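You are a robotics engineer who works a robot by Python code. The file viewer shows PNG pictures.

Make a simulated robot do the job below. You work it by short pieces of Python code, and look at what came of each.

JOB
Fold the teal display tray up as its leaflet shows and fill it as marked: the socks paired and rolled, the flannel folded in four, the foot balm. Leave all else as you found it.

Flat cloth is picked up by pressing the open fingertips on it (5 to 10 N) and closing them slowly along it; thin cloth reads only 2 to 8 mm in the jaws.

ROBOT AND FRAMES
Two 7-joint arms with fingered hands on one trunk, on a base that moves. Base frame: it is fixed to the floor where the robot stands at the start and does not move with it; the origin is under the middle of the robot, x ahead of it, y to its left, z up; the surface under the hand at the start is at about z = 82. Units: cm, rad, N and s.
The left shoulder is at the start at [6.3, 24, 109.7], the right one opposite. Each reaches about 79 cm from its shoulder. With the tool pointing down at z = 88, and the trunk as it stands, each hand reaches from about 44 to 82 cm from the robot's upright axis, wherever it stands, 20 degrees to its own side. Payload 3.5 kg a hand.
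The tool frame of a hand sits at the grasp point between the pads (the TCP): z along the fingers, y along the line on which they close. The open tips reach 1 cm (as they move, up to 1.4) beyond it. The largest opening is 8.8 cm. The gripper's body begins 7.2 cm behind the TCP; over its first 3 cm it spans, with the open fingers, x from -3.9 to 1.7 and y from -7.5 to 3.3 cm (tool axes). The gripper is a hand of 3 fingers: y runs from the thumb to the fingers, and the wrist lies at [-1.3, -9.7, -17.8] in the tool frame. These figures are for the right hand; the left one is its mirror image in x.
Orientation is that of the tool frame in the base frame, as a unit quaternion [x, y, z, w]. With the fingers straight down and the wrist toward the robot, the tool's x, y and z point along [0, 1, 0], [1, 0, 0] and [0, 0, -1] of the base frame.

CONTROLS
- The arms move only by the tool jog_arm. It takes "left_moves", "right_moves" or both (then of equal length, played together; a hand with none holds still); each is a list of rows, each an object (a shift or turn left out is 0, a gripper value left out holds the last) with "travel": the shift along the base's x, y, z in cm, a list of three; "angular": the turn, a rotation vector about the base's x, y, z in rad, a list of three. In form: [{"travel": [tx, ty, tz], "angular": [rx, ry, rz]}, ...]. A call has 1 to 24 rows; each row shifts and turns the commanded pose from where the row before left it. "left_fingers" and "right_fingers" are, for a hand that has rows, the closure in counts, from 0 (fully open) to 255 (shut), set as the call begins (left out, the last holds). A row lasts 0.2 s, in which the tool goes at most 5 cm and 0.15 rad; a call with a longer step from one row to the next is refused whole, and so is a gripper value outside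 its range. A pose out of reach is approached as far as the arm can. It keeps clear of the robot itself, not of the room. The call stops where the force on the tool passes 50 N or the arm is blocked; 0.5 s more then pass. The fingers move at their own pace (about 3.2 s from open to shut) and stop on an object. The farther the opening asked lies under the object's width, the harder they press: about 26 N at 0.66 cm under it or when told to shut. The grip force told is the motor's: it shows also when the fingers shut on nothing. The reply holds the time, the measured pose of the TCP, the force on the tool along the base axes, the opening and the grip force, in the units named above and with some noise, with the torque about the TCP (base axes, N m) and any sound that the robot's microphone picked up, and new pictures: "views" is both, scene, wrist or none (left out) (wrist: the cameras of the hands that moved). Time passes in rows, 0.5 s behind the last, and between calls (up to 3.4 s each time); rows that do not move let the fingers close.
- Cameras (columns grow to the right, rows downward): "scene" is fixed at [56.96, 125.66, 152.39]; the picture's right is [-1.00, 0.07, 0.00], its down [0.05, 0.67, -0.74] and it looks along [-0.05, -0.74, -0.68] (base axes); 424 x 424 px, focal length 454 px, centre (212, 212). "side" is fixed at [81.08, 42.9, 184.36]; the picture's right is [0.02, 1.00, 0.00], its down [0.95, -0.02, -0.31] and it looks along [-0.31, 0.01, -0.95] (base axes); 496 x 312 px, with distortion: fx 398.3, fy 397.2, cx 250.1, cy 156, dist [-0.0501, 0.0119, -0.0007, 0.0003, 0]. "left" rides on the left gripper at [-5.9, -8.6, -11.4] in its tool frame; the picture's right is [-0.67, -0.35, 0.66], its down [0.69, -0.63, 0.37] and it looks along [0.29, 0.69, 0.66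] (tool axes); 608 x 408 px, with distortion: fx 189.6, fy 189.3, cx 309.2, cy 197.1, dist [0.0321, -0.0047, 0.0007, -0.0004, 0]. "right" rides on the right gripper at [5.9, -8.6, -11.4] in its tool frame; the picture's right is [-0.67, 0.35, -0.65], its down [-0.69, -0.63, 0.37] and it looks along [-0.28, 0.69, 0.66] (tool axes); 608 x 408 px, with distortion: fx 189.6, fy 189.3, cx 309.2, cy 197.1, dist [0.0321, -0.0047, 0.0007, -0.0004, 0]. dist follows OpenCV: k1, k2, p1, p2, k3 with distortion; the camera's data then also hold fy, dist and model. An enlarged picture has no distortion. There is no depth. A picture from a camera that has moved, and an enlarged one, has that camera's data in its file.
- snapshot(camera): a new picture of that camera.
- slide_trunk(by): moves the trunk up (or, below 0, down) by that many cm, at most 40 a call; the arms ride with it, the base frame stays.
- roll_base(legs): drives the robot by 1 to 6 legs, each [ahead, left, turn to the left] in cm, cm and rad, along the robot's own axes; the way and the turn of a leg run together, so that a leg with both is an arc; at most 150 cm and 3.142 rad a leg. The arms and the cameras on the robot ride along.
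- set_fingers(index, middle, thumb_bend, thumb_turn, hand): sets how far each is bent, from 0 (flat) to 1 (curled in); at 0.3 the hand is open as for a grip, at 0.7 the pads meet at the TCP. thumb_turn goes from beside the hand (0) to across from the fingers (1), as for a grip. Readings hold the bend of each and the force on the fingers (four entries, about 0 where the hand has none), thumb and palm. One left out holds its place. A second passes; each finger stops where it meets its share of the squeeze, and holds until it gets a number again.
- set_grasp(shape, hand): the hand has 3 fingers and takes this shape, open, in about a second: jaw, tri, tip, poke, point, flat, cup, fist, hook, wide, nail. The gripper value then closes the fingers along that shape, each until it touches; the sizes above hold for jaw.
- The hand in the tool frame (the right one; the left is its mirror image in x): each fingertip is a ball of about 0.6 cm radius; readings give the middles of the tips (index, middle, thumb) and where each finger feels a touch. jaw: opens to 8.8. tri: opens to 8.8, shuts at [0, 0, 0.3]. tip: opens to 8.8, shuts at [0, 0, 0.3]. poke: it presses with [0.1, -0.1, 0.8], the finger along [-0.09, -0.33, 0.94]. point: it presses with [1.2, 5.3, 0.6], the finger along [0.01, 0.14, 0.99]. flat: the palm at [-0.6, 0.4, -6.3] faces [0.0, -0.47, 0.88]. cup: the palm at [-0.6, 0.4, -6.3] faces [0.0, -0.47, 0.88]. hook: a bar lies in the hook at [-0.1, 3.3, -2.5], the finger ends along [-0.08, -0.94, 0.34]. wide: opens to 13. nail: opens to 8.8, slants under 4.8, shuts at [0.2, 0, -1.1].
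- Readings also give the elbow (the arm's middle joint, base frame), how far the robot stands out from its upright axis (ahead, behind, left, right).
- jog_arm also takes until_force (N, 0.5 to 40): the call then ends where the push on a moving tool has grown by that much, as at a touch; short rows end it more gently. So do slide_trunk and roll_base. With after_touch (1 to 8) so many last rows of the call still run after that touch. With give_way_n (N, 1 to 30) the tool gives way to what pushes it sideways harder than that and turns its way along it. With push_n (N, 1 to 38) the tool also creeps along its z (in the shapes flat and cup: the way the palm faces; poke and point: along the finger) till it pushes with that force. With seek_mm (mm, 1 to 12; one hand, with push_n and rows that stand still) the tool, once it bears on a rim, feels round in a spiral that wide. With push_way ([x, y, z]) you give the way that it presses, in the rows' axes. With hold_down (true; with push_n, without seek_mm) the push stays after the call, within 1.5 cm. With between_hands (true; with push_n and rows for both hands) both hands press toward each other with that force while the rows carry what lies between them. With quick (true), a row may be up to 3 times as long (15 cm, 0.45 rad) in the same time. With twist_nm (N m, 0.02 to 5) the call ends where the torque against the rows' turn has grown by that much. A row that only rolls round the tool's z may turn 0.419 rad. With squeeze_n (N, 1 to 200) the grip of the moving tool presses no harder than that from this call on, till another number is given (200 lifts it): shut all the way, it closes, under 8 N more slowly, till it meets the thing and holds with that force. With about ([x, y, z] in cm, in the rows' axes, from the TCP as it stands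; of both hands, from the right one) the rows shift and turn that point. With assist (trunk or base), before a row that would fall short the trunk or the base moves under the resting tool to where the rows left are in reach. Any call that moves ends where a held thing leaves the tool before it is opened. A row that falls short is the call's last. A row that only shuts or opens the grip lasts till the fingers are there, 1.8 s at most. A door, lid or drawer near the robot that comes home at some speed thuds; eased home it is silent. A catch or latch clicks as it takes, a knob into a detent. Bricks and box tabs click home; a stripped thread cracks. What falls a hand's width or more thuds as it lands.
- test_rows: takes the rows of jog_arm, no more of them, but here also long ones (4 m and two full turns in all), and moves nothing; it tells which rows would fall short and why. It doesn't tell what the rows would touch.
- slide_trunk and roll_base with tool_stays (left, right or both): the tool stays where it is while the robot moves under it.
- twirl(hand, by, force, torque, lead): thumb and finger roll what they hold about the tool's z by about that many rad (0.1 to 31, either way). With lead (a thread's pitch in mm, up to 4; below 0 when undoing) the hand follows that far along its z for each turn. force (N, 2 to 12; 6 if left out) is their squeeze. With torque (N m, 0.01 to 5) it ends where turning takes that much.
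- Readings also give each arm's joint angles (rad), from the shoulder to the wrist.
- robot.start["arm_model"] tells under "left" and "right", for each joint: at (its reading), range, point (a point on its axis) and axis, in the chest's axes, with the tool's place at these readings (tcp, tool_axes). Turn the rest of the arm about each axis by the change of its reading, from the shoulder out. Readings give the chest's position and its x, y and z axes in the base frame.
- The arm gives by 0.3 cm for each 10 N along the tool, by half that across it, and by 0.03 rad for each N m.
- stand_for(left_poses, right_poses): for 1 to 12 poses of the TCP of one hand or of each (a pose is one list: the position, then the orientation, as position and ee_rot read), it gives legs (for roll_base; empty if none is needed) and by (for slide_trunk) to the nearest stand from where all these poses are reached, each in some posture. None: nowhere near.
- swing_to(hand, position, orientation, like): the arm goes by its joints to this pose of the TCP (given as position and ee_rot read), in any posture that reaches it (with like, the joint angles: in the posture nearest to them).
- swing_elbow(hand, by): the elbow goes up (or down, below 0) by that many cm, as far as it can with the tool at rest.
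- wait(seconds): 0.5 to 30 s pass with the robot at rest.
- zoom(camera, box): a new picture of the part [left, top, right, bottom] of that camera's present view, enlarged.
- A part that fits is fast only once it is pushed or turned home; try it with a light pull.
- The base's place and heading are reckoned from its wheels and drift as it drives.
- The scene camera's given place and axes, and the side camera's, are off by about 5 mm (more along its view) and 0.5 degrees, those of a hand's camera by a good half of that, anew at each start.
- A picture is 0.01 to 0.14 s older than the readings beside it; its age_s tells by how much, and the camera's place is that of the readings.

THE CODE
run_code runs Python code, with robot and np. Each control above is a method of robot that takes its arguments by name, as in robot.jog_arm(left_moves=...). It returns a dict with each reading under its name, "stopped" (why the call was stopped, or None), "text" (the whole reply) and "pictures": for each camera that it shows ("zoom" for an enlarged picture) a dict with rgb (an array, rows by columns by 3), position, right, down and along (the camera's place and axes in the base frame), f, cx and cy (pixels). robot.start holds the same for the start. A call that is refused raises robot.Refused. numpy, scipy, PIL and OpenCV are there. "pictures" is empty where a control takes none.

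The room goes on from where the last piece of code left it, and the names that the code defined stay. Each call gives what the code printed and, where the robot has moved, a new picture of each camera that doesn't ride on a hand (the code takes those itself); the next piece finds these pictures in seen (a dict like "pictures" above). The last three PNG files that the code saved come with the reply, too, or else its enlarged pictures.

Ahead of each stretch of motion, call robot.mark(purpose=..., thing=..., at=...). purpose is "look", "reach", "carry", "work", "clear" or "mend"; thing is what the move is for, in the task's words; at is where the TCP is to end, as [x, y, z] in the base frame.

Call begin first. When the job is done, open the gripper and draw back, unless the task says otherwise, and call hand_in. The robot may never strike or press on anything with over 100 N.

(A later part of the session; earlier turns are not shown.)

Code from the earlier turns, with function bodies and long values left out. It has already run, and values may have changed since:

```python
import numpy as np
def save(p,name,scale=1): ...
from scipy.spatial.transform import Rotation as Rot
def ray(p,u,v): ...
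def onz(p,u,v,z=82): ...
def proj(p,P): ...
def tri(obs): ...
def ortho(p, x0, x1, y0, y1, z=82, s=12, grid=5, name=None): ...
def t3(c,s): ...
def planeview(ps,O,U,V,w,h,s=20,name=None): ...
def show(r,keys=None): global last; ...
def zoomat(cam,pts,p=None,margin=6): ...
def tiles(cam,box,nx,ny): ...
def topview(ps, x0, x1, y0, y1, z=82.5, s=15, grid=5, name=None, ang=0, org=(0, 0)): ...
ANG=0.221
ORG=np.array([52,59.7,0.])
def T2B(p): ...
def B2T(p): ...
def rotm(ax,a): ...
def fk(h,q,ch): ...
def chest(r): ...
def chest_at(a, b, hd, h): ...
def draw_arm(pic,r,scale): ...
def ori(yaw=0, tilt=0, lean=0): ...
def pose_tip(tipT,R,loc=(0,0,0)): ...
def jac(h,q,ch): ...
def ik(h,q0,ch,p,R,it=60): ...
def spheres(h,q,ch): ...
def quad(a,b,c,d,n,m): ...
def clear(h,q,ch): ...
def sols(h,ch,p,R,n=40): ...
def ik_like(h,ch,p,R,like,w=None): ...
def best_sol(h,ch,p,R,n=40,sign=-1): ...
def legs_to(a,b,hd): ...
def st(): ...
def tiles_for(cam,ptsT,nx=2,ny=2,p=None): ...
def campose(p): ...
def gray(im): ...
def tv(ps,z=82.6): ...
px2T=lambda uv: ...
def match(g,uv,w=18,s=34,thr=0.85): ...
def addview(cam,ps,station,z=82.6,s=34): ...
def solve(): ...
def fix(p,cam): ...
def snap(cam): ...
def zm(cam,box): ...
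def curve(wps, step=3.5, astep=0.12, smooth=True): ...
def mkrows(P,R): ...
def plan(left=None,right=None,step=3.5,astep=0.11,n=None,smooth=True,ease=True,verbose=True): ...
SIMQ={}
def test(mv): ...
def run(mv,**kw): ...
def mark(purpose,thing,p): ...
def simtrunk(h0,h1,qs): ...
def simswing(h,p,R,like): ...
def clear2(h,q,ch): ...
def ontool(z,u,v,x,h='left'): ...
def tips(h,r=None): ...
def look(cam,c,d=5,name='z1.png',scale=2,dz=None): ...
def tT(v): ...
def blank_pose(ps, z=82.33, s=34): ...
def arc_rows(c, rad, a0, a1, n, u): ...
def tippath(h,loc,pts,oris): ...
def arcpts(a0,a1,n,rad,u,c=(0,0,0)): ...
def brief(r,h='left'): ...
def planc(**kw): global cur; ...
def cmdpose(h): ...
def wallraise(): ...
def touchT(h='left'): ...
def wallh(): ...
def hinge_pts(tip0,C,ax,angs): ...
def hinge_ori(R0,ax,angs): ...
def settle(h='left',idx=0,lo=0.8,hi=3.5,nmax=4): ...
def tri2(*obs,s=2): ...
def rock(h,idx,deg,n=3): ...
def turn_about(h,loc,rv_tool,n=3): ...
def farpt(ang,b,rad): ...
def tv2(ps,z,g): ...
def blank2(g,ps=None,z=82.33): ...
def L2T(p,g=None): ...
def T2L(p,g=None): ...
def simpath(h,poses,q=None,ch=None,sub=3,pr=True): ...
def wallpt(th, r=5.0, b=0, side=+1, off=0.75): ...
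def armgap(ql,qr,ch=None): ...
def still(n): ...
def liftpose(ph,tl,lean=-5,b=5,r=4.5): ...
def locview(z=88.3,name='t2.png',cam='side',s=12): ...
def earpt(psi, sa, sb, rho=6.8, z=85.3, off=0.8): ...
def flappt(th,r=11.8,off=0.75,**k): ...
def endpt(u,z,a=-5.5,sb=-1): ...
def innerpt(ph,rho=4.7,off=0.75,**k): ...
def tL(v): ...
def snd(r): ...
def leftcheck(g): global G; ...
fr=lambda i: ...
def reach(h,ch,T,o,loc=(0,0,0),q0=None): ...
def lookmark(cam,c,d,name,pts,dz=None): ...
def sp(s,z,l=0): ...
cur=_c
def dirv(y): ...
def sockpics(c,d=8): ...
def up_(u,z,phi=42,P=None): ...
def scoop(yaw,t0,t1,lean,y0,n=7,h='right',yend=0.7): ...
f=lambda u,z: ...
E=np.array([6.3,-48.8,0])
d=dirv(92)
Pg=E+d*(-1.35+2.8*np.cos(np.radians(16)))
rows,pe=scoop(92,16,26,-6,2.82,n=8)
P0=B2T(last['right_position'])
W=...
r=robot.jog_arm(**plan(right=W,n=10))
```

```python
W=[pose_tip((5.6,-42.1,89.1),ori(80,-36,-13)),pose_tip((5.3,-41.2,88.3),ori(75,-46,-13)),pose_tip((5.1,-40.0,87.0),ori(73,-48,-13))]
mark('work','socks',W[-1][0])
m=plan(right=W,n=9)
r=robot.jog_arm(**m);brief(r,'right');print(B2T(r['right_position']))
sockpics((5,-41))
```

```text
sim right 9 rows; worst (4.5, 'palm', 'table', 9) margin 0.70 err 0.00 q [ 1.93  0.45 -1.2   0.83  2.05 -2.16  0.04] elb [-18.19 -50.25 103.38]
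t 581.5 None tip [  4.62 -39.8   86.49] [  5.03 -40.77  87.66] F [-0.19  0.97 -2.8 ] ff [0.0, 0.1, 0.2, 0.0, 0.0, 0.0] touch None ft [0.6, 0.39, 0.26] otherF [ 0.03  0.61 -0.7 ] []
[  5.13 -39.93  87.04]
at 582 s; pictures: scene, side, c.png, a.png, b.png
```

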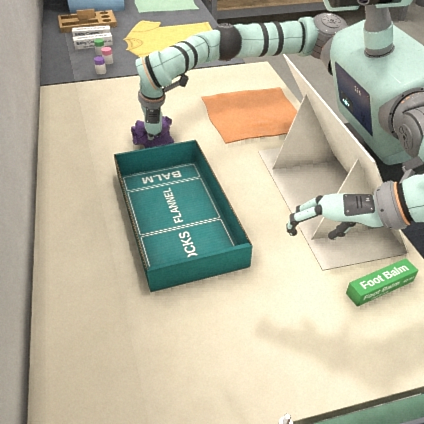

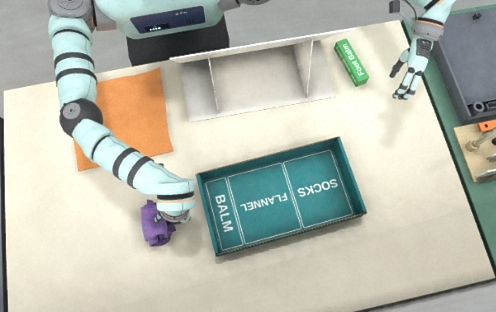

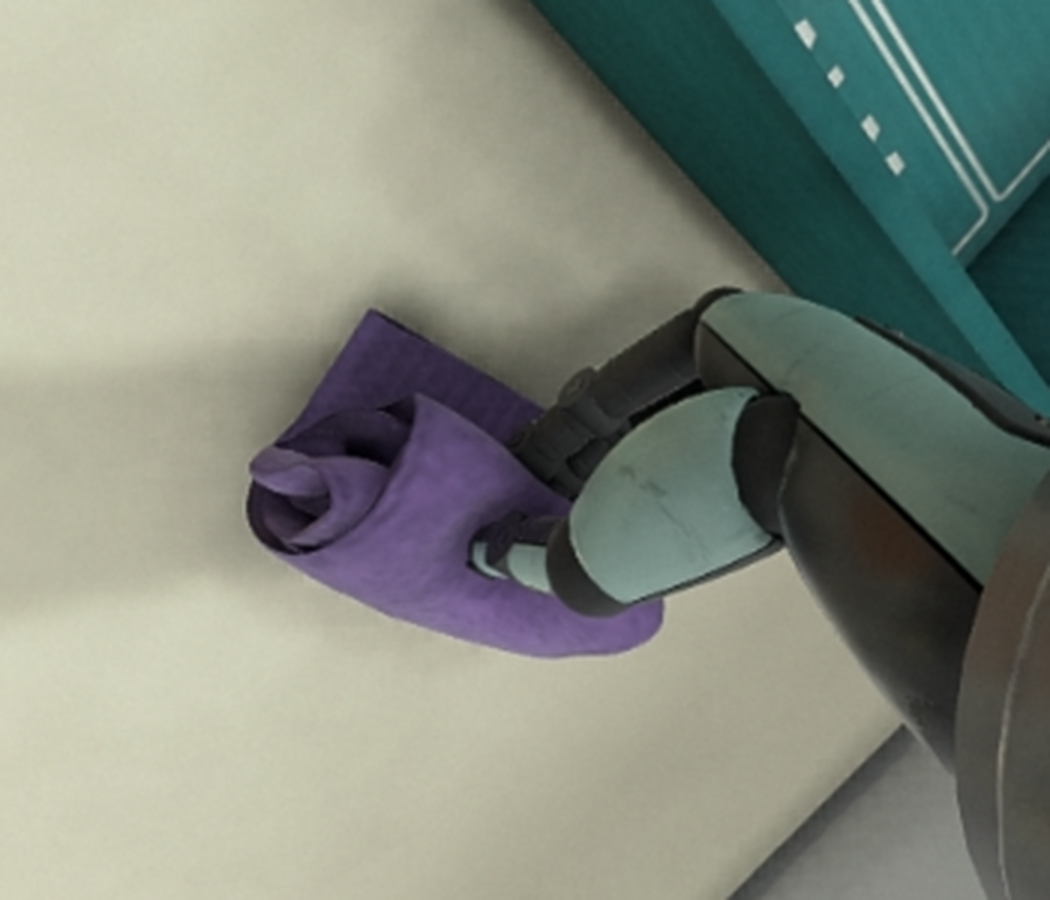

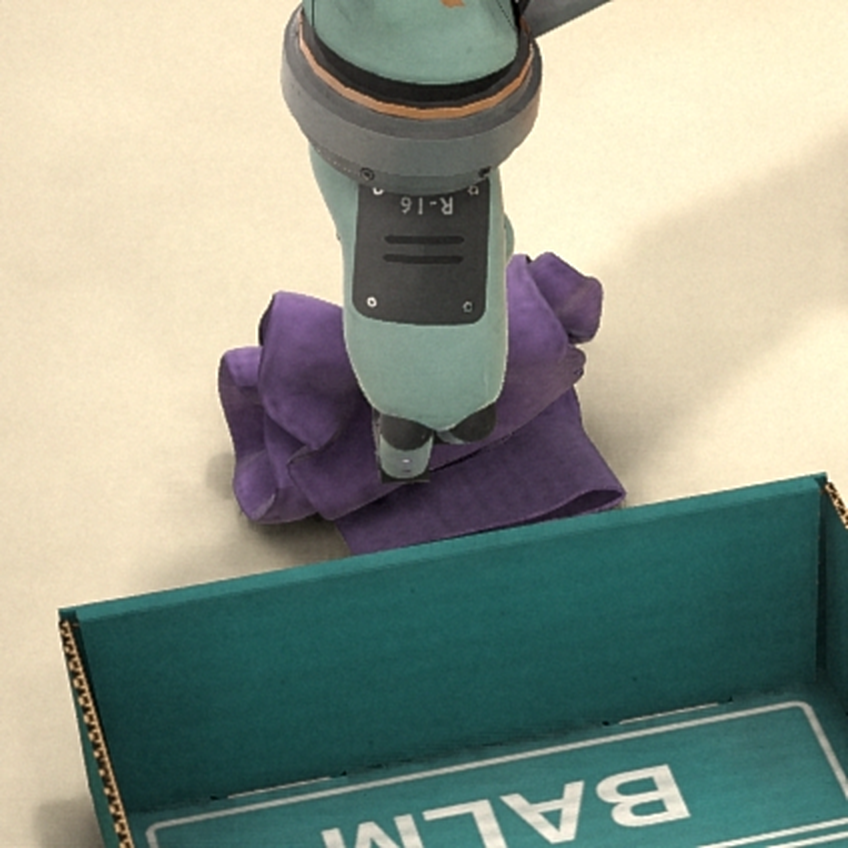

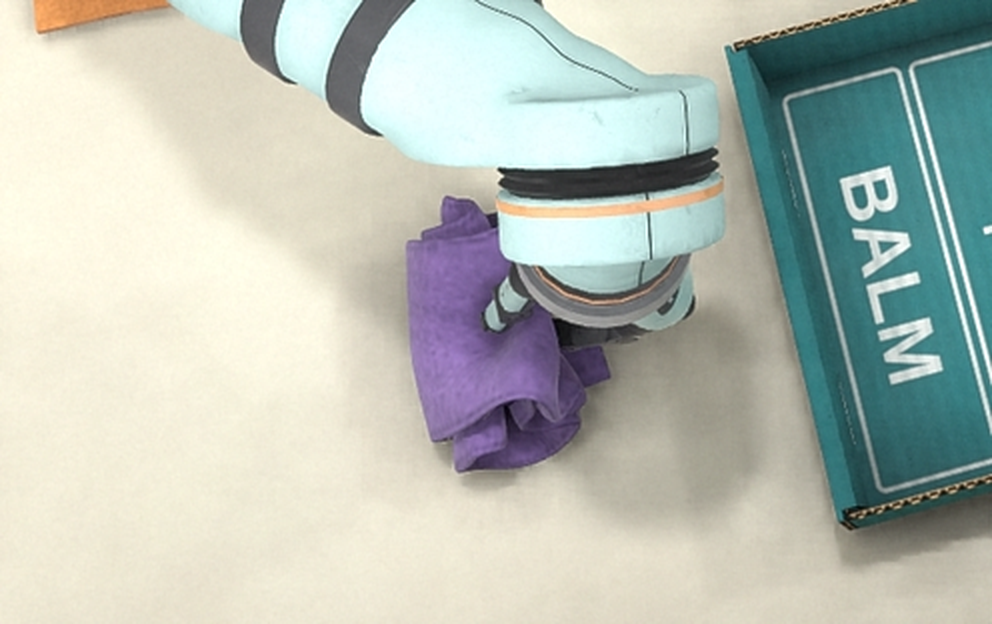

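```python
P1=B2T(last['right_position']);P1[2]=0
f=lambda u,z:up_(u,z,92,P1)
W=[pose_tip(f(0.9,87.2),ori(76,-39,-13)),pose_tip(f(2.6,87.1),ori(80,-25,-13)),pose_tip(f(4.2,87.4),ori(84,-15,-13)),pose_tip(f(4.2,90.3),ori(86,-8,-13))]
mark('clear','socks',W[-1][0])
r=robot.jog_arm(**plan(right=W,n=13),right_fingers=170);brief(r,'right');print(B2T(r['right_position']))
W=[pose_tip(f(2.2,92.0),ori(88,-1,-13)),pose_tip((5.3,-40.5,92.0),ori(90,4,-12))]
mark('reach','socks',W[-1][0])
r=robot.jog_arm(**plan(right=W,n=8),right_fingers=0);brief(r,'right');print(B2T(r['right_position']))
sockpics((5,-41))
```

```text
sim right 13 rows; worst (4.8, 'palm', 'table', 1) margin 0.72 err 0.01 q [ 1.7   0.7  -0.8   1.21  2.05 -1.71 -0.28] elb [-19.49 -59.6   99.81]
t 584.6 None tip [  4.73 -33.71  89.5 ] [  4.89 -37.99  90.23] F [-0.17  0.14 -2.8 ] ff [0.0, 0.0, 0.0, 0.0, 0.0, 0.0] touch None ft [0.5, 2.13, 0.33] otherF [-0.2   0.04 -0.1 ] []
[  5.   -35.79  90.21]
 sim right 8 rows; worst (10.4, 'upper', 'table', 8) margin 0.63 err 0.02 q [ 1.6   0.79 -0.63  1.17  2.23 -1.72 -0.48] elb [-20.97 -63.3   98.31]
t 586.6 None tip [  4.81 -35.59  92.01] [  5.33 -45.44  91.63] F [ 0.36  0.23 -2.2 ] ff [0.1, 0.0, 0.1, 0.1, 0.0, 0.0] touch None ft [0.48, 4.88, 0.27] otherF [-0.29  0.07 -0.1 ] []
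[  5.24 -40.48  92.06]
at 587 s; pictures: scene, side, c.png, a.png, b.png
```

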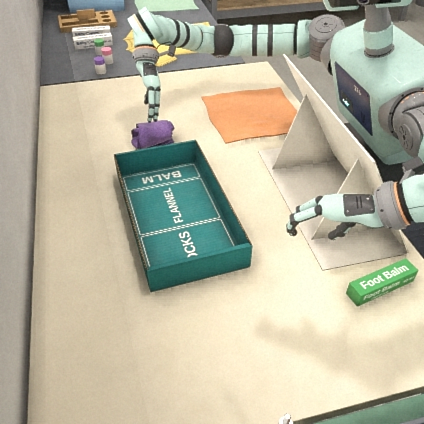

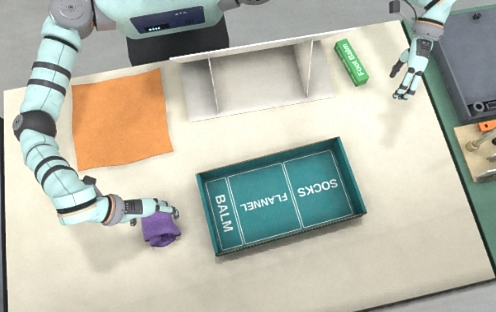

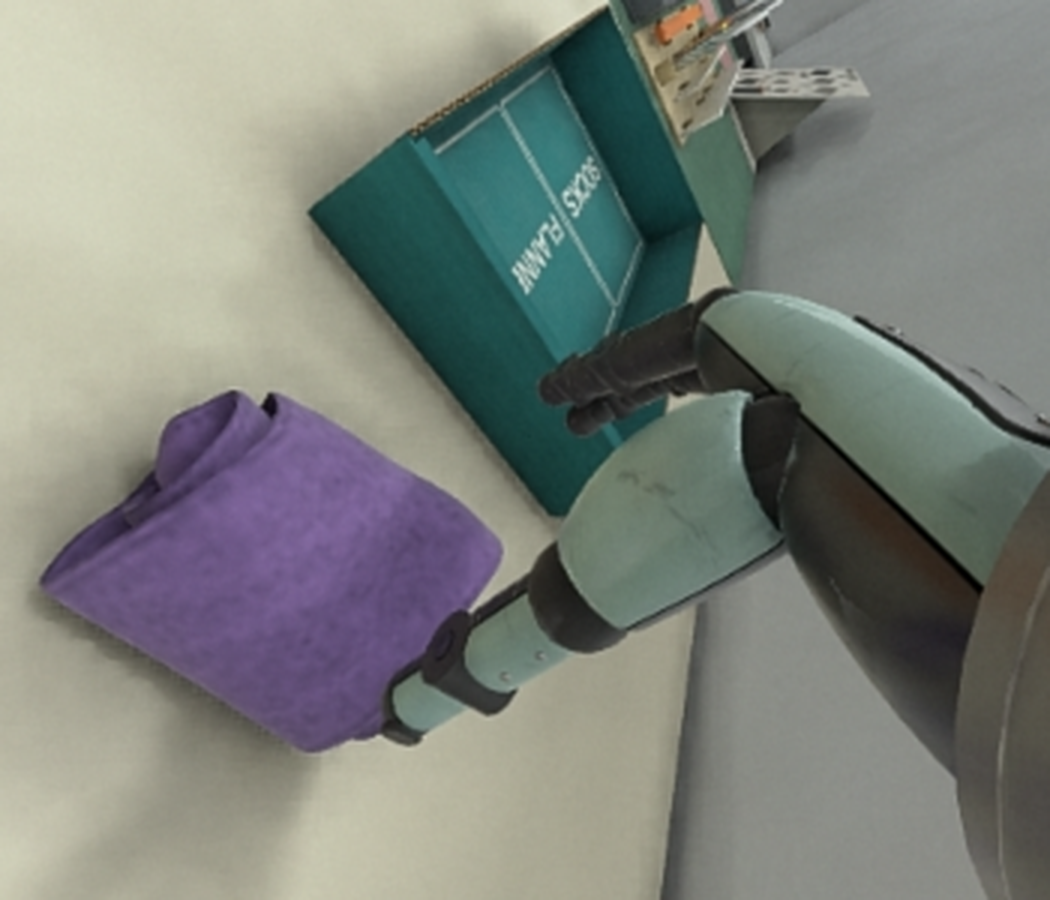

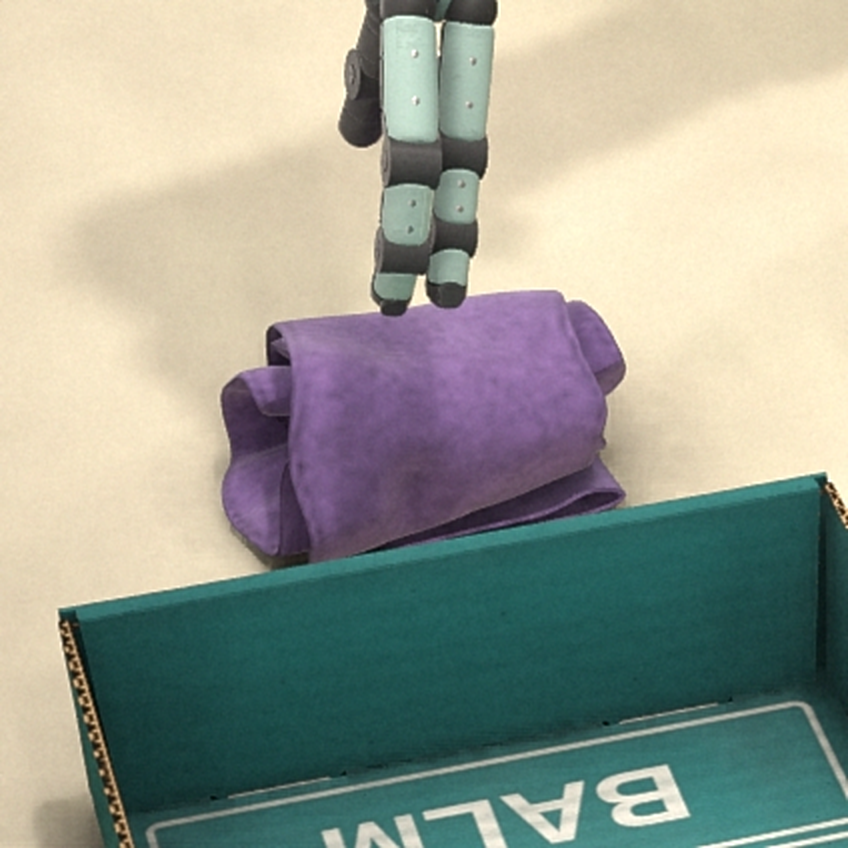

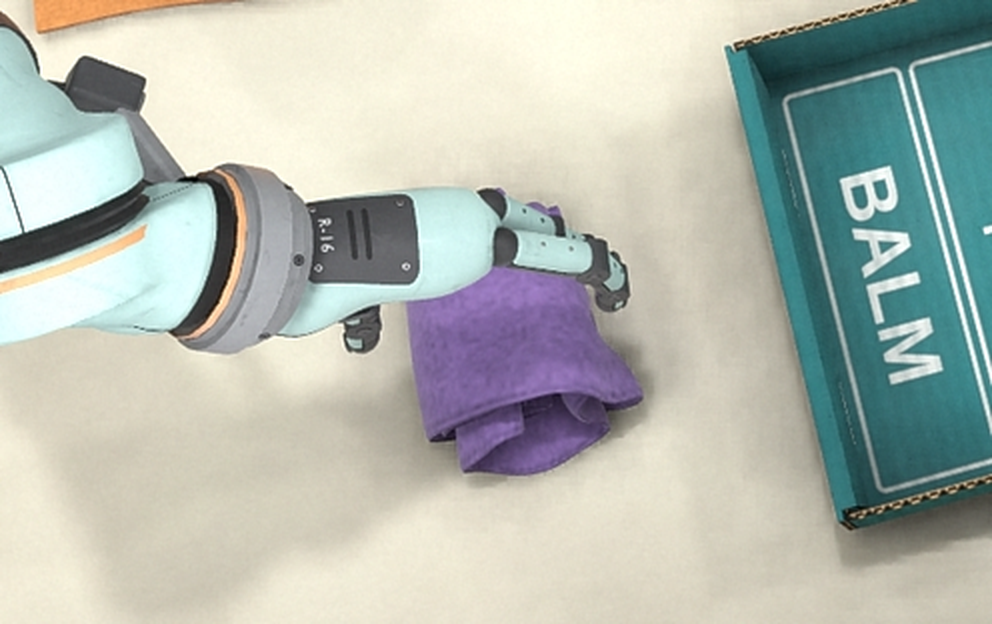

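```python
pr=snap('right')
topview([pr],-4,16,-50,-26,z=83.5,s=30,grid=2,name='b.png',ang=ANG,org=ORG)
zs=look('side',(5,-40,83),12,None)
topview([zs],-4,16,-50,-26,z=84.0,s=30,grid=2,name='a.png',ang=ANG,org=ORG)
print(last['stands out'], last['chest position'])
zs=look('side',(-48,-27,82),30,None)
topview([zs],-70,-10,-65,20,z=82,s=12,grid=5,name='c.png',ang=ANG,org=ORG)
```

```text
[70.0, 26.0, 64.0, 43.0] [5.61, 21.42, 100.85]
at 587 s; pictures: b.png, a.png, c.png
```

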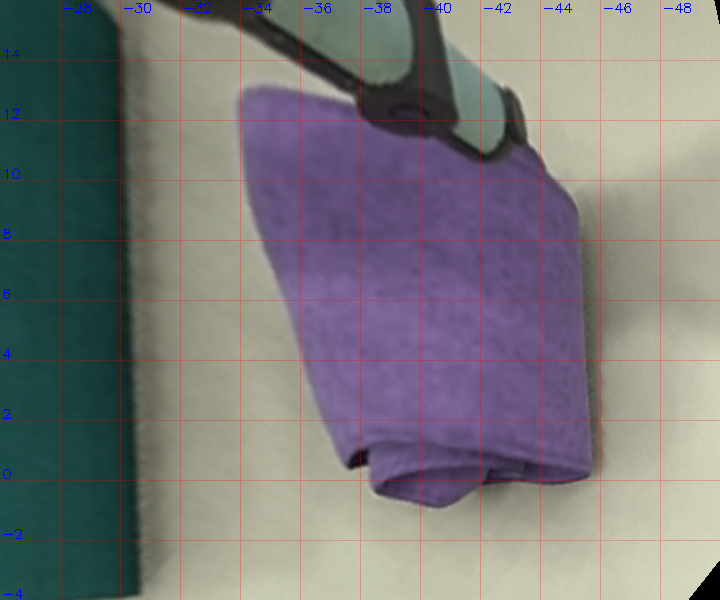

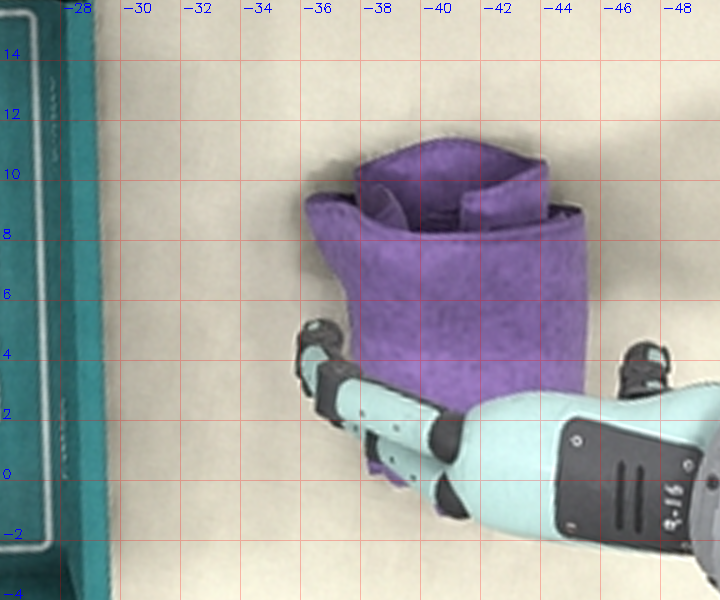

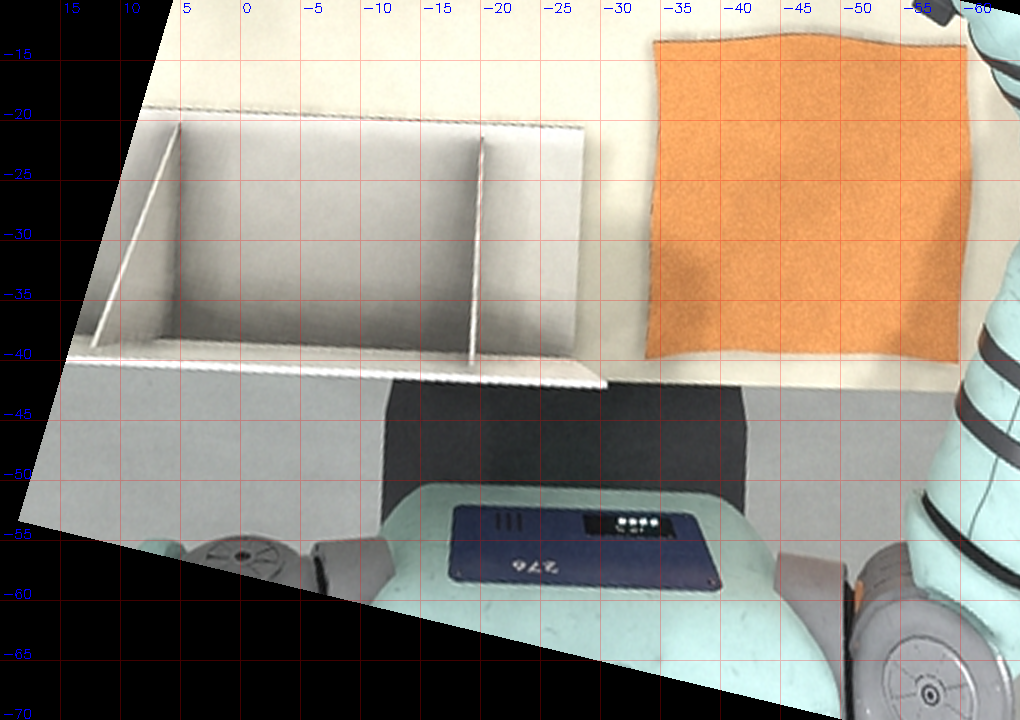

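```python
qn=cur('right')[2];ql=cur('left')[2]
for (a,b,hd) in [(-61.2,-27.1,0.3),(-61.2,-27.1,0.36),(-61.2,-24,0.25),(-61.2,-24,0.3),(-61.2,-21,0.25),(-61.2,-21,0.3),(-61.2,-19,0.22)]:
    ch=chest_at(a,b,hd,-8)
    out=[]
    for T,o in [((5.7,0,84.5),(86,5,-12)),((5.7,0,84.5),(86,10,-20)),((5.7,0,84.5),(80,10,-12)),((5.7,1,95),(86,10,-20))]:
        out.append(reach('right',ch,T,o,q0=qn))
    print((a,b,hd),out,'left',clear('left',ql,ch),B2T(fk('left',ql,ch)[0]))
```

```text
(-61.2, -27.1, 0.3) [(0.0, 0.63, 0.67, (4.8, 'upper', 'stand')), (0.0, 0.76, 0.96, (5.4, 'palm', 'table')), (0.0, 0.74, 0.87, (5.6, 'palm', 'table')), (0.0, 0.76, 0.85, (5.2, 'upper', 'stand'))] left (20.4, 'upper', 'table') [-30.16  33.71 105.44]
(-61.2, -27.1, 0.36) [(0.0, 0.81, 0.85, (5.5, 'palm', 'table')), (0.0, 0.87, 1.09, (5.4, 'palm', 'table')), (0.0, 0.86, 1.01, (5.6, 'palm', 'table')), (0.0, 0.88, 1.0, (6.0, 'upper', 'stand'))] left (21.5, 'upper', 'table') [-33.87  35.46 105.44]
(-61.2, -24, 0.25) [(0.0, 0.69, 0.73, (3.8, 'upper', 'stand')), (0.0, 0.77, 1.01, (5.4, 'palm', 'table')), (0.0, 0.75, 0.92, (5.6, 'palm', 'table')), (0.0, 0.78, 0.91, (4.3, 'upper', 'stand'))] left (19.5, 'upper', 'table') [-27.16  35.18 105.44]
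(-61.2, -24, 0.3) [(0.0, 0.79, 0.88, (4.7, 'upper', 'stand')), (0.0, 0.85, 1.11, (5.4, 'palm', 'table')), (0.0, 0.85, 1.03, (5.6, 'palm', 'table')), (0.0, 0.87, 1.02, (4.8, 'upper', 'stand'))] left (20.4, 'upper', 'table') [-30.16  36.81 105.44]
(-61.2, -21, 0.25) [(0.0, 0.8, 0.91, (3.5, 'upper', 'stand')), (0.0, 0.85, 1.14, (5.0, 'upper', 'stand')), (0.0, 0.85, 1.06, (4.6, 'upper', 'stand')), (0.0, 0.87, 1.06, (3.6, 'upper', 'stand'))] left (19.5, 'upper', 'table') [-27.16  38.18 105.44]
(-61.2, -21, 0.3) [(0.0, 0.89, 1.03, (3.6, 'upper', 'stand')), (0.0, 0.94, 1.23, (5.0, 'upper', 'stand')), (0.0, 0.93, 1.16, (4.7, 'upper', 'stand')), (0.0, 0.96, 1.15, (3.7, 'upper', 'stand'))] left (20.4, 'upper', 'table') [-30.16  39.81 105.44]
(-61.2, -19, 0.22) [(0.0, 0.8, 0.94, (2.5, 'upper', 'stand')), (0.0, 0.86, 1.16, (4.0, 'upper', 'stand')), (0.0, 0.85, 1.08, (3.7, 'upper', 'stand')), (0.0, 0.88, 1.08, (2.8, 'upper', 'stand'))] left (19.0, 'upper', 'table') [-25.4   39.14 105.44]
at 587 s; pictures: none, as the robot has not moved
```

```python
def chest_moved(a,b,hd):
    o,Rc=chest(last);x,y,th=last['robot x, y, heading']
    Rz=Rot.from_euler('z',ANG+hd-th).as_matrix()
    return T2B([a,b,0])+Rz@(np.array(o)-[x,y,0]),Rz@Rc
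print(chest(last),chest_at(-61.16,-27.13,-0.038,-8))
ch=chest_moved(-61.2,-27.1,0.33)
for T,o in [((5.7,0,84.5),(86,5,-12)),((5.7,0,84.5),(88,8,-14)),((5.7,1,95),(88,8,-14))]:
    print(reach('right',ch,T,o,q0=qn))
print('left',clear('left',ql,ch),B2T(fk('left',ql,ch)[0]))
W=[pose_tip((5.2,-41.2,88.5),ori(92,4,-12)),pose_tip((5.0,-41.4,84.1),ori(92,4,-11))]
mark('reach','socks',W[-1][0])
r=robot.jog_arm(**plan(right=W,n=8));brief(r,'right');print(B2T(r['right_position']),tips('right'))
sockpics((5,-41))
```

```text
(array([  5.61,  21.42, 100.85]), array([[ 0.93, -0.18,  0.32],
       [ 0.17,  0.98,  0.06],
       [-0.33, -0.  ,  0.94]])) (array([  3.91,  20.77, 101.43]), array([[ 0.94, -0.18,  0.28],
       [ 0.17,  0.98,  0.05],
       [-0.29,  0.  ,  0.96]]))
(0.0, 0.83, 0.96, (5.5, 'palm', 'table'))
(0.0, 0.85, 1.02, (5.5, 'palm', 'table'))
(0.0, 0.85, 0.9, (5.4, 'upper', 'stand'))
left (19.3, 'upper', 'table') [-30.36  35.58 102.92]
 sim right 8 rows; worst (5.1, 'palm', 'table', 8) margin 0.63 err 0.02 q [ 1.44  0.76 -0.62  1.18  2.17 -1.65 -0.62] elb [-22.02 -63.84  93.82]
t 588.6 None tip [  4.47 -36.47  84.09] [  5.27 -46.29  83.61] F [ 0.13  0.59 -1.2 ] ff [0.0, 0.1, 0.0, 0.0, 0.0, 0.1] touch None ft [0.48, 4.88, 0.27] otherF [-0.1   0.02  0.  ] []
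[  5.05 -41.34  84.09] [[  4.47 -36.47  84.09]
 [  5.85 -36.35  84.3 ]
 [  5.27 -46.29  83.61]]
at 589 s; pictures: scene, side, c.png, a.png, b.png
```

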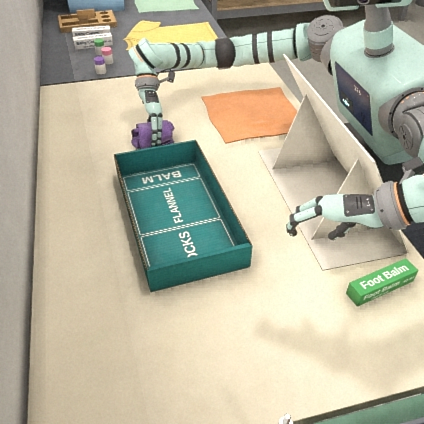

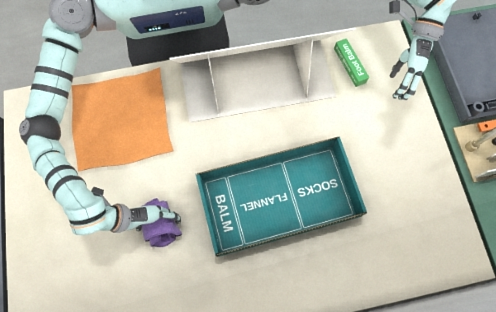

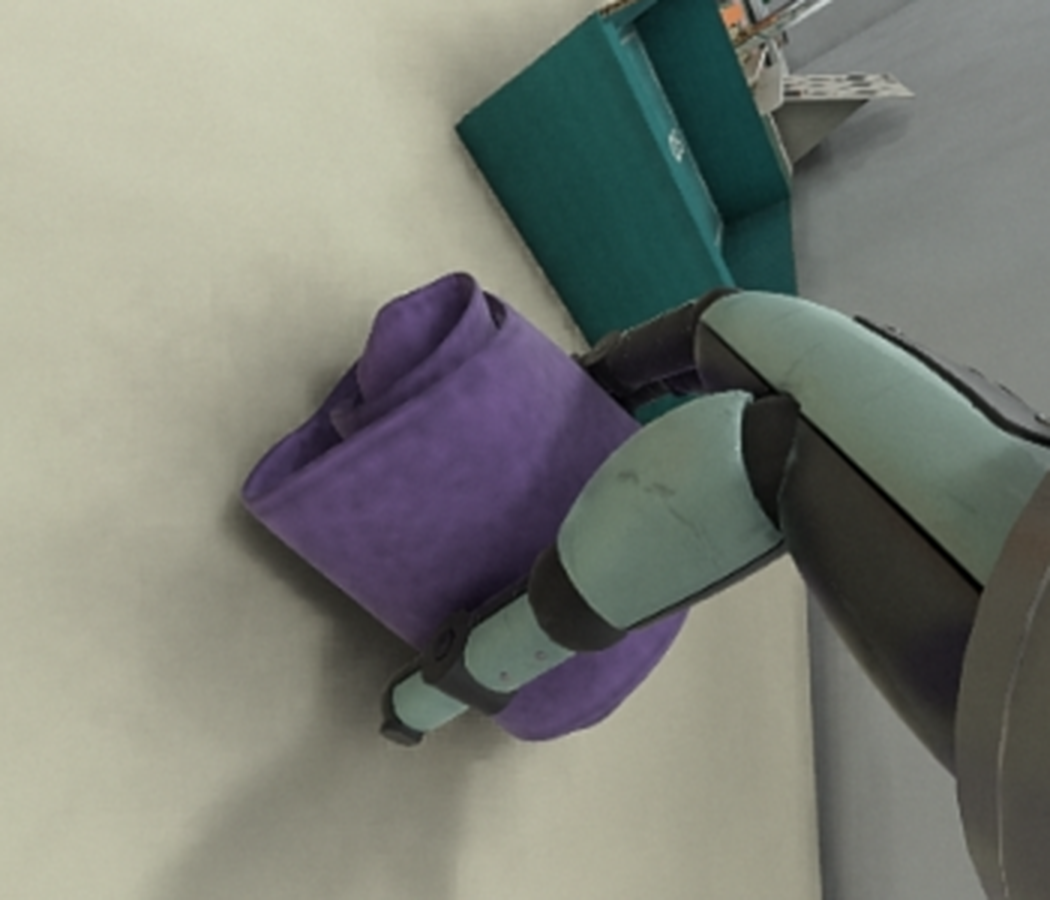

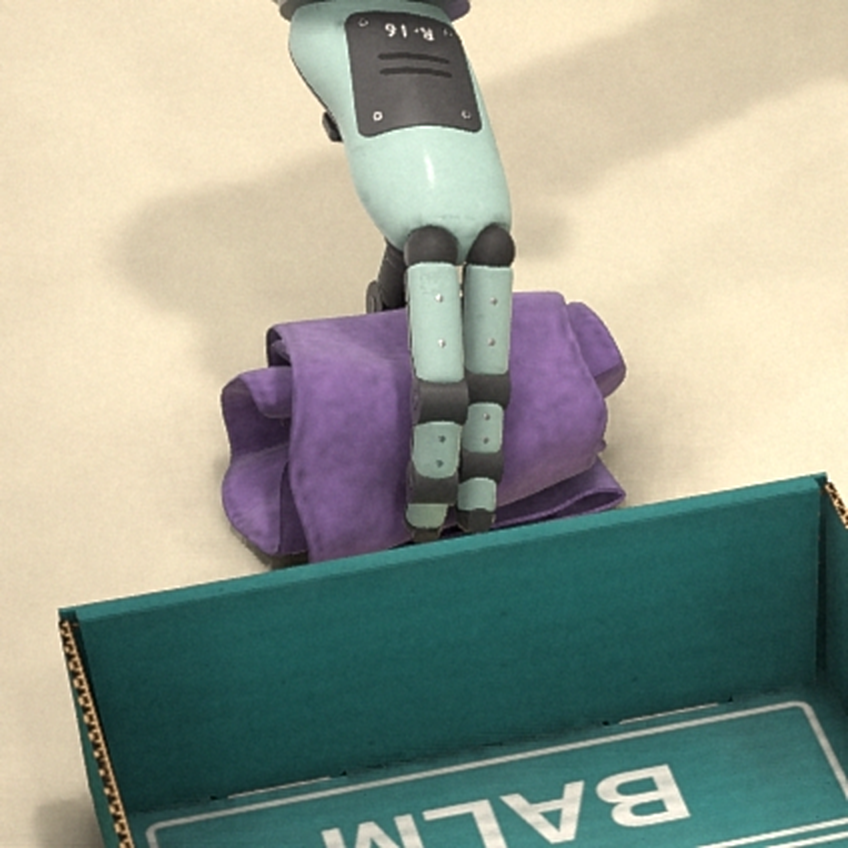

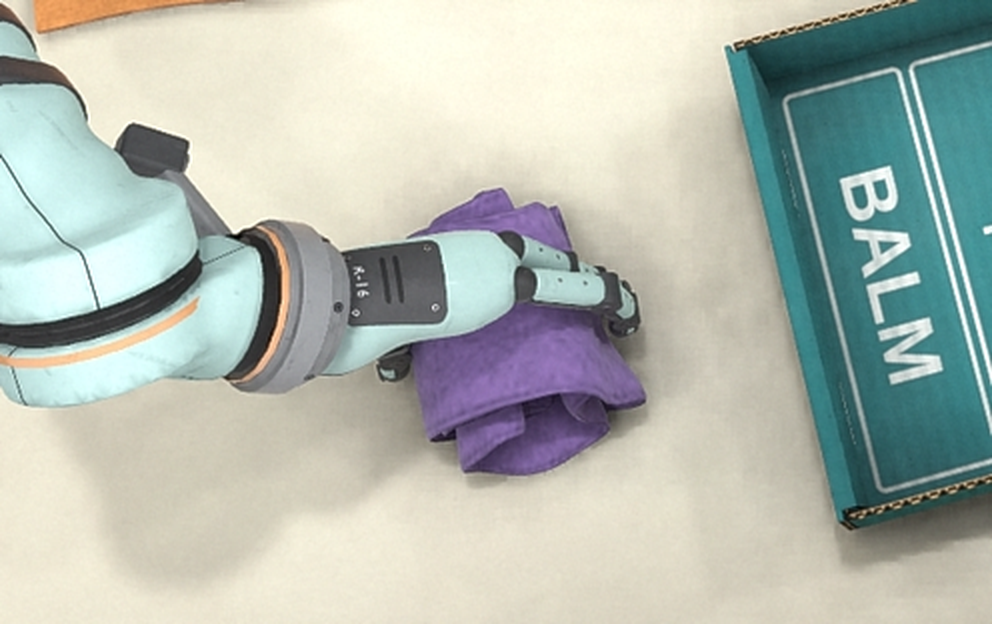

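```python
mark('reach','socks',T2B((5.0,-41.4,83.7)))
rows=[{'travel':[0,0,-0.1]} for _ in range(4)]+still(7)
r=robot.jog_arm(right_moves=rows,right_fingers=170);brief(r,'right');print(B2T(r['right_position']),tips('right'),r['right_grip_width'],r['right_finger_force'])
W=[pose_tip((5.0,-41.3,86.5),ori(91,5,-12)),pose_tip((5.0,-41.0,89.0),ori(90,6,-12))]
mark('carry','socks',T2B((5.7,0,84.3)))
r=robot.jog_arm(**plan(right=W,n=7));brief(r,'right');print(B2T(r['right_position']))
sockpics((5,-41))
```

```text
t 591.3 None tip [  4.55 -40.36  83.3 ] [  5.21 -43.32  83.28] F [-0.98  0.22 -0.8 ] ff [0.1, 0.0, 0.0, 0.1, 0.0, 0.0] touch None ft [0.53, 0.97, 0.37] otherF [-0.1   0.02 -0.1 ] []
[  5.03 -41.35  83.69] [[  4.55 -40.36  83.3 ]
 [  6.09 -40.28  83.64]
 [  5.21 -43.32  83.28]] 1.51 1.1
 sim right 7 rows; worst (5.2, 'palm', 'table', 1) margin 0.65 err 0.01 q [ 1.51  0.81 -0.63  1.21  2.22 -1.64 -0.55] elb [-21.82 -64.44  96.29]
t 593.0 None tip [  4.59 -40.    88.63] [  5.1  -42.98  88.54] F [-0.77  0.69 -3.4 ] ff [0.1, 0.0, 0.0, 0.0, 0.1, 0.0] touch None ft [0.53, 0.97, 0.37] otherF [-0.17  0.14  0.  ] []
[  5.03 -41.01  89.  ]
at 593 s; pictures: scene, side, c.png, a.png, b.png
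```

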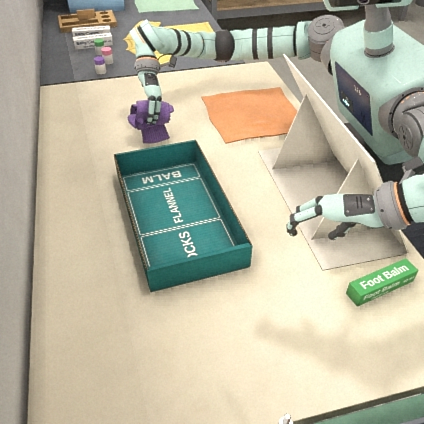

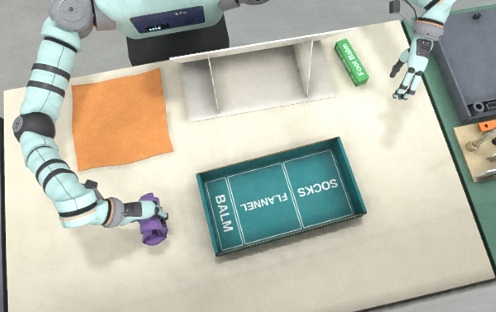

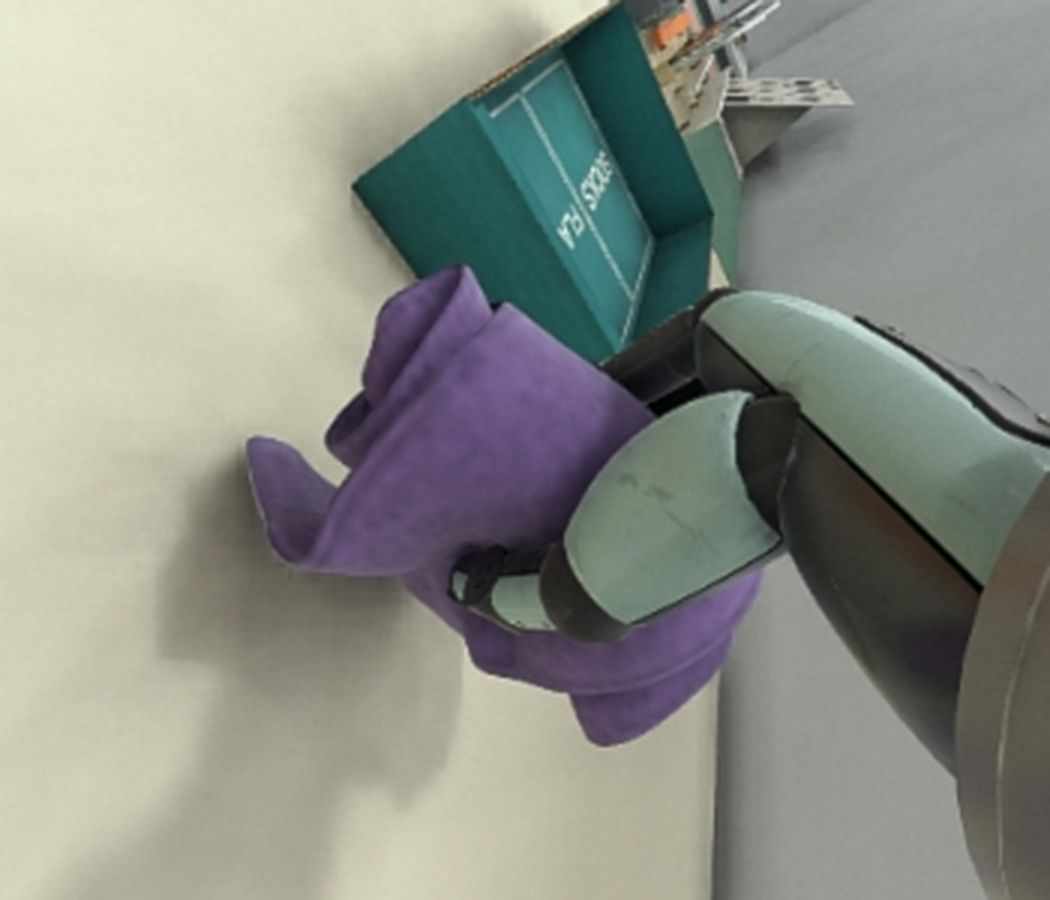

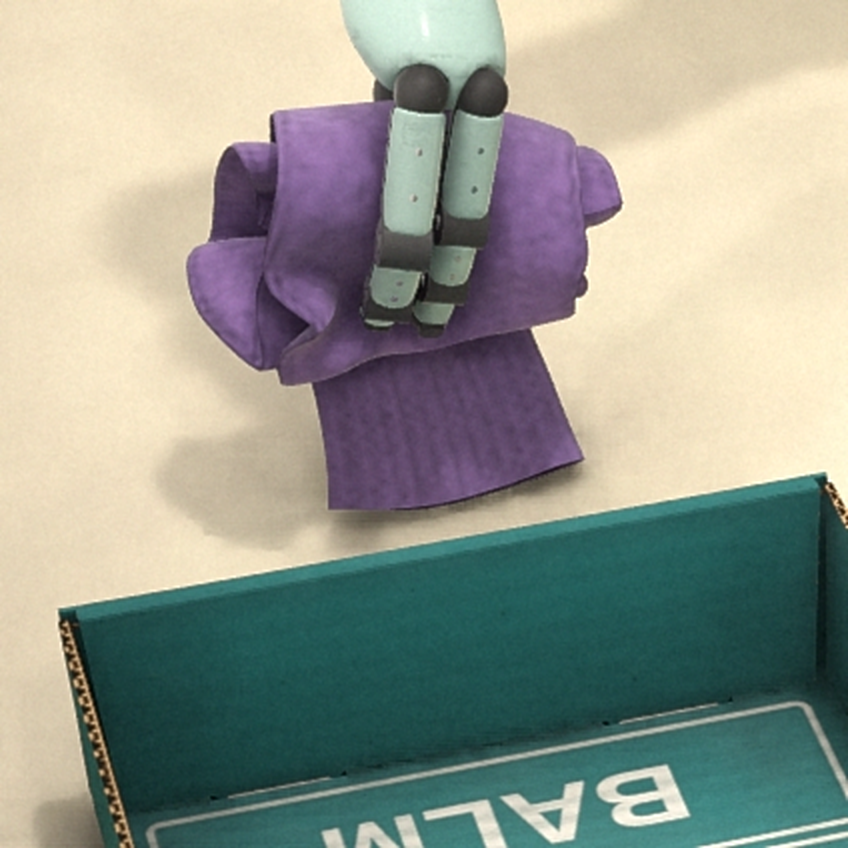

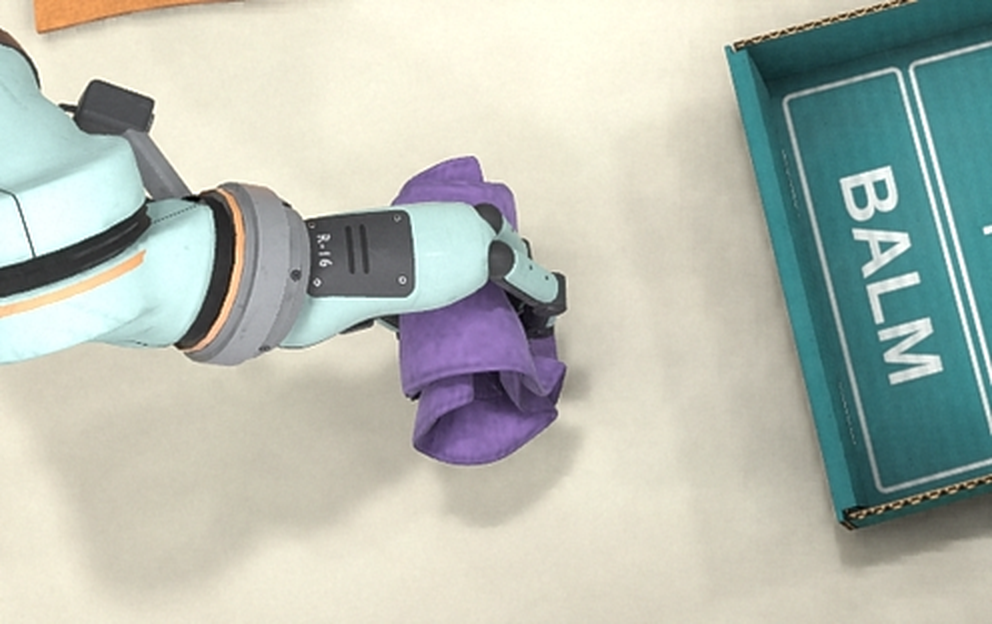

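```python
W=[pose_tip((5.0,-40.3,94.0),ori(89,7,-13)),pose_tip((5.0,-37.5,97.8),ori(80,8,-14))]
m=plan(right=W,n=8)
for hd in np.linspace(-0.038,0.33,5):
    ch=chest_moved(-61.2,-27.1,hd);print(round(hd,2),clear('right',SIMQ['right'],ch),clear('left',cur('left')[2],ch))
r=robot.jog_arm(**m);brief(r,'right')
lg=legs_to(-61.2,-27.1,0.33);print(lg)
r=robot.roll_base(legs=[[0,0,lg[2]]]);brief(r,'right');print(r['text'][:300]);st()
sockpics((5,-12),12)
```

```text
sim right 8 rows; worst (8.8, 'upper', 'table', 1) margin 0.61 err 0.02 q [ 1.67  0.83 -0.66  1.3   2.12 -1.56 -0.25] elb [-21.02 -63.68 100.82]
-0.04 (12.9, 'upper', 'table') (6.8, 'cam', 'stand')
0.05 (12.9, 'upper', 'table') (10.7, 'cam', 'stand')
0.15 (12.9, 'upper', 'table') (15.2, 'cam', 'stand')
0.24 (12.9, 'upper', 'table') (17.7, 'upper', 'table')
0.33 (11.7, 'upper', 'stand') (19.4, 'upper', 'table')
t 595.2 None tip [  4.72 -36.45  97.46] [  4.77 -39.49  97.26] F [-0.73 -0.04 -2.3 ] ff [0.1, 0.0, 0.1, 0.0, 0.0, 0.0] touch None ft [0.53, 0.97, 0.37] otherF [-0.24 -0.15  0.1 ] []
[-0.03937599203145436, 0.04070934588960095, 0.36800000000000005]
t 596.9 None tip [  3.89 -12.86  97.41] [  4.85 -15.66  97.16] F [-0.07 -0.29 -2.2 ] ff [0.1, 0.0, 0.0, 0.0, 0.0, 0.1] touch None ft [0.53, 0.97, 0.37] otherF [-1.3  0.6 -0.5] []
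t: 596.9
left_position: [15.19, 87.56, 102.79]
left_ee_rot: [0.596, 0.778, 0.043, 0.192]
left_ft_force: [-1.4, 0.3, -0.5]
left_wrist_torque: [0.04, -0.07, 0.03]
left_grip_width: 5.3
left_finger_force: 0.0
left_shape: jaw
left_bend: [0.46, 0.46, 0.46, 0.99]
left_finger forces: [0.0, 0.1, 0.0, 0.1, 0.
 robot T [-60.81 -27.45] 0.323 trunk [-10.0, 35.5]
  left T [-29.81  35.25 102.79] q [ 0.13  1.5   0.88  1.56  2.4  -1.61  0.35] elbT [-65.    28.65  99.  ] (19.1, 'upper', 'table')
  right T [  4.5  -13.79  97.75] q [ 1.67  0.84 -0.65  1.32  2.12 -1.57 -0.23] elbT [-10.87 -47.47 100.8 ] (12.2, 'upper', 'stand')
at 598 s; pictures: scene, side, c.png, a.png, b.png
```

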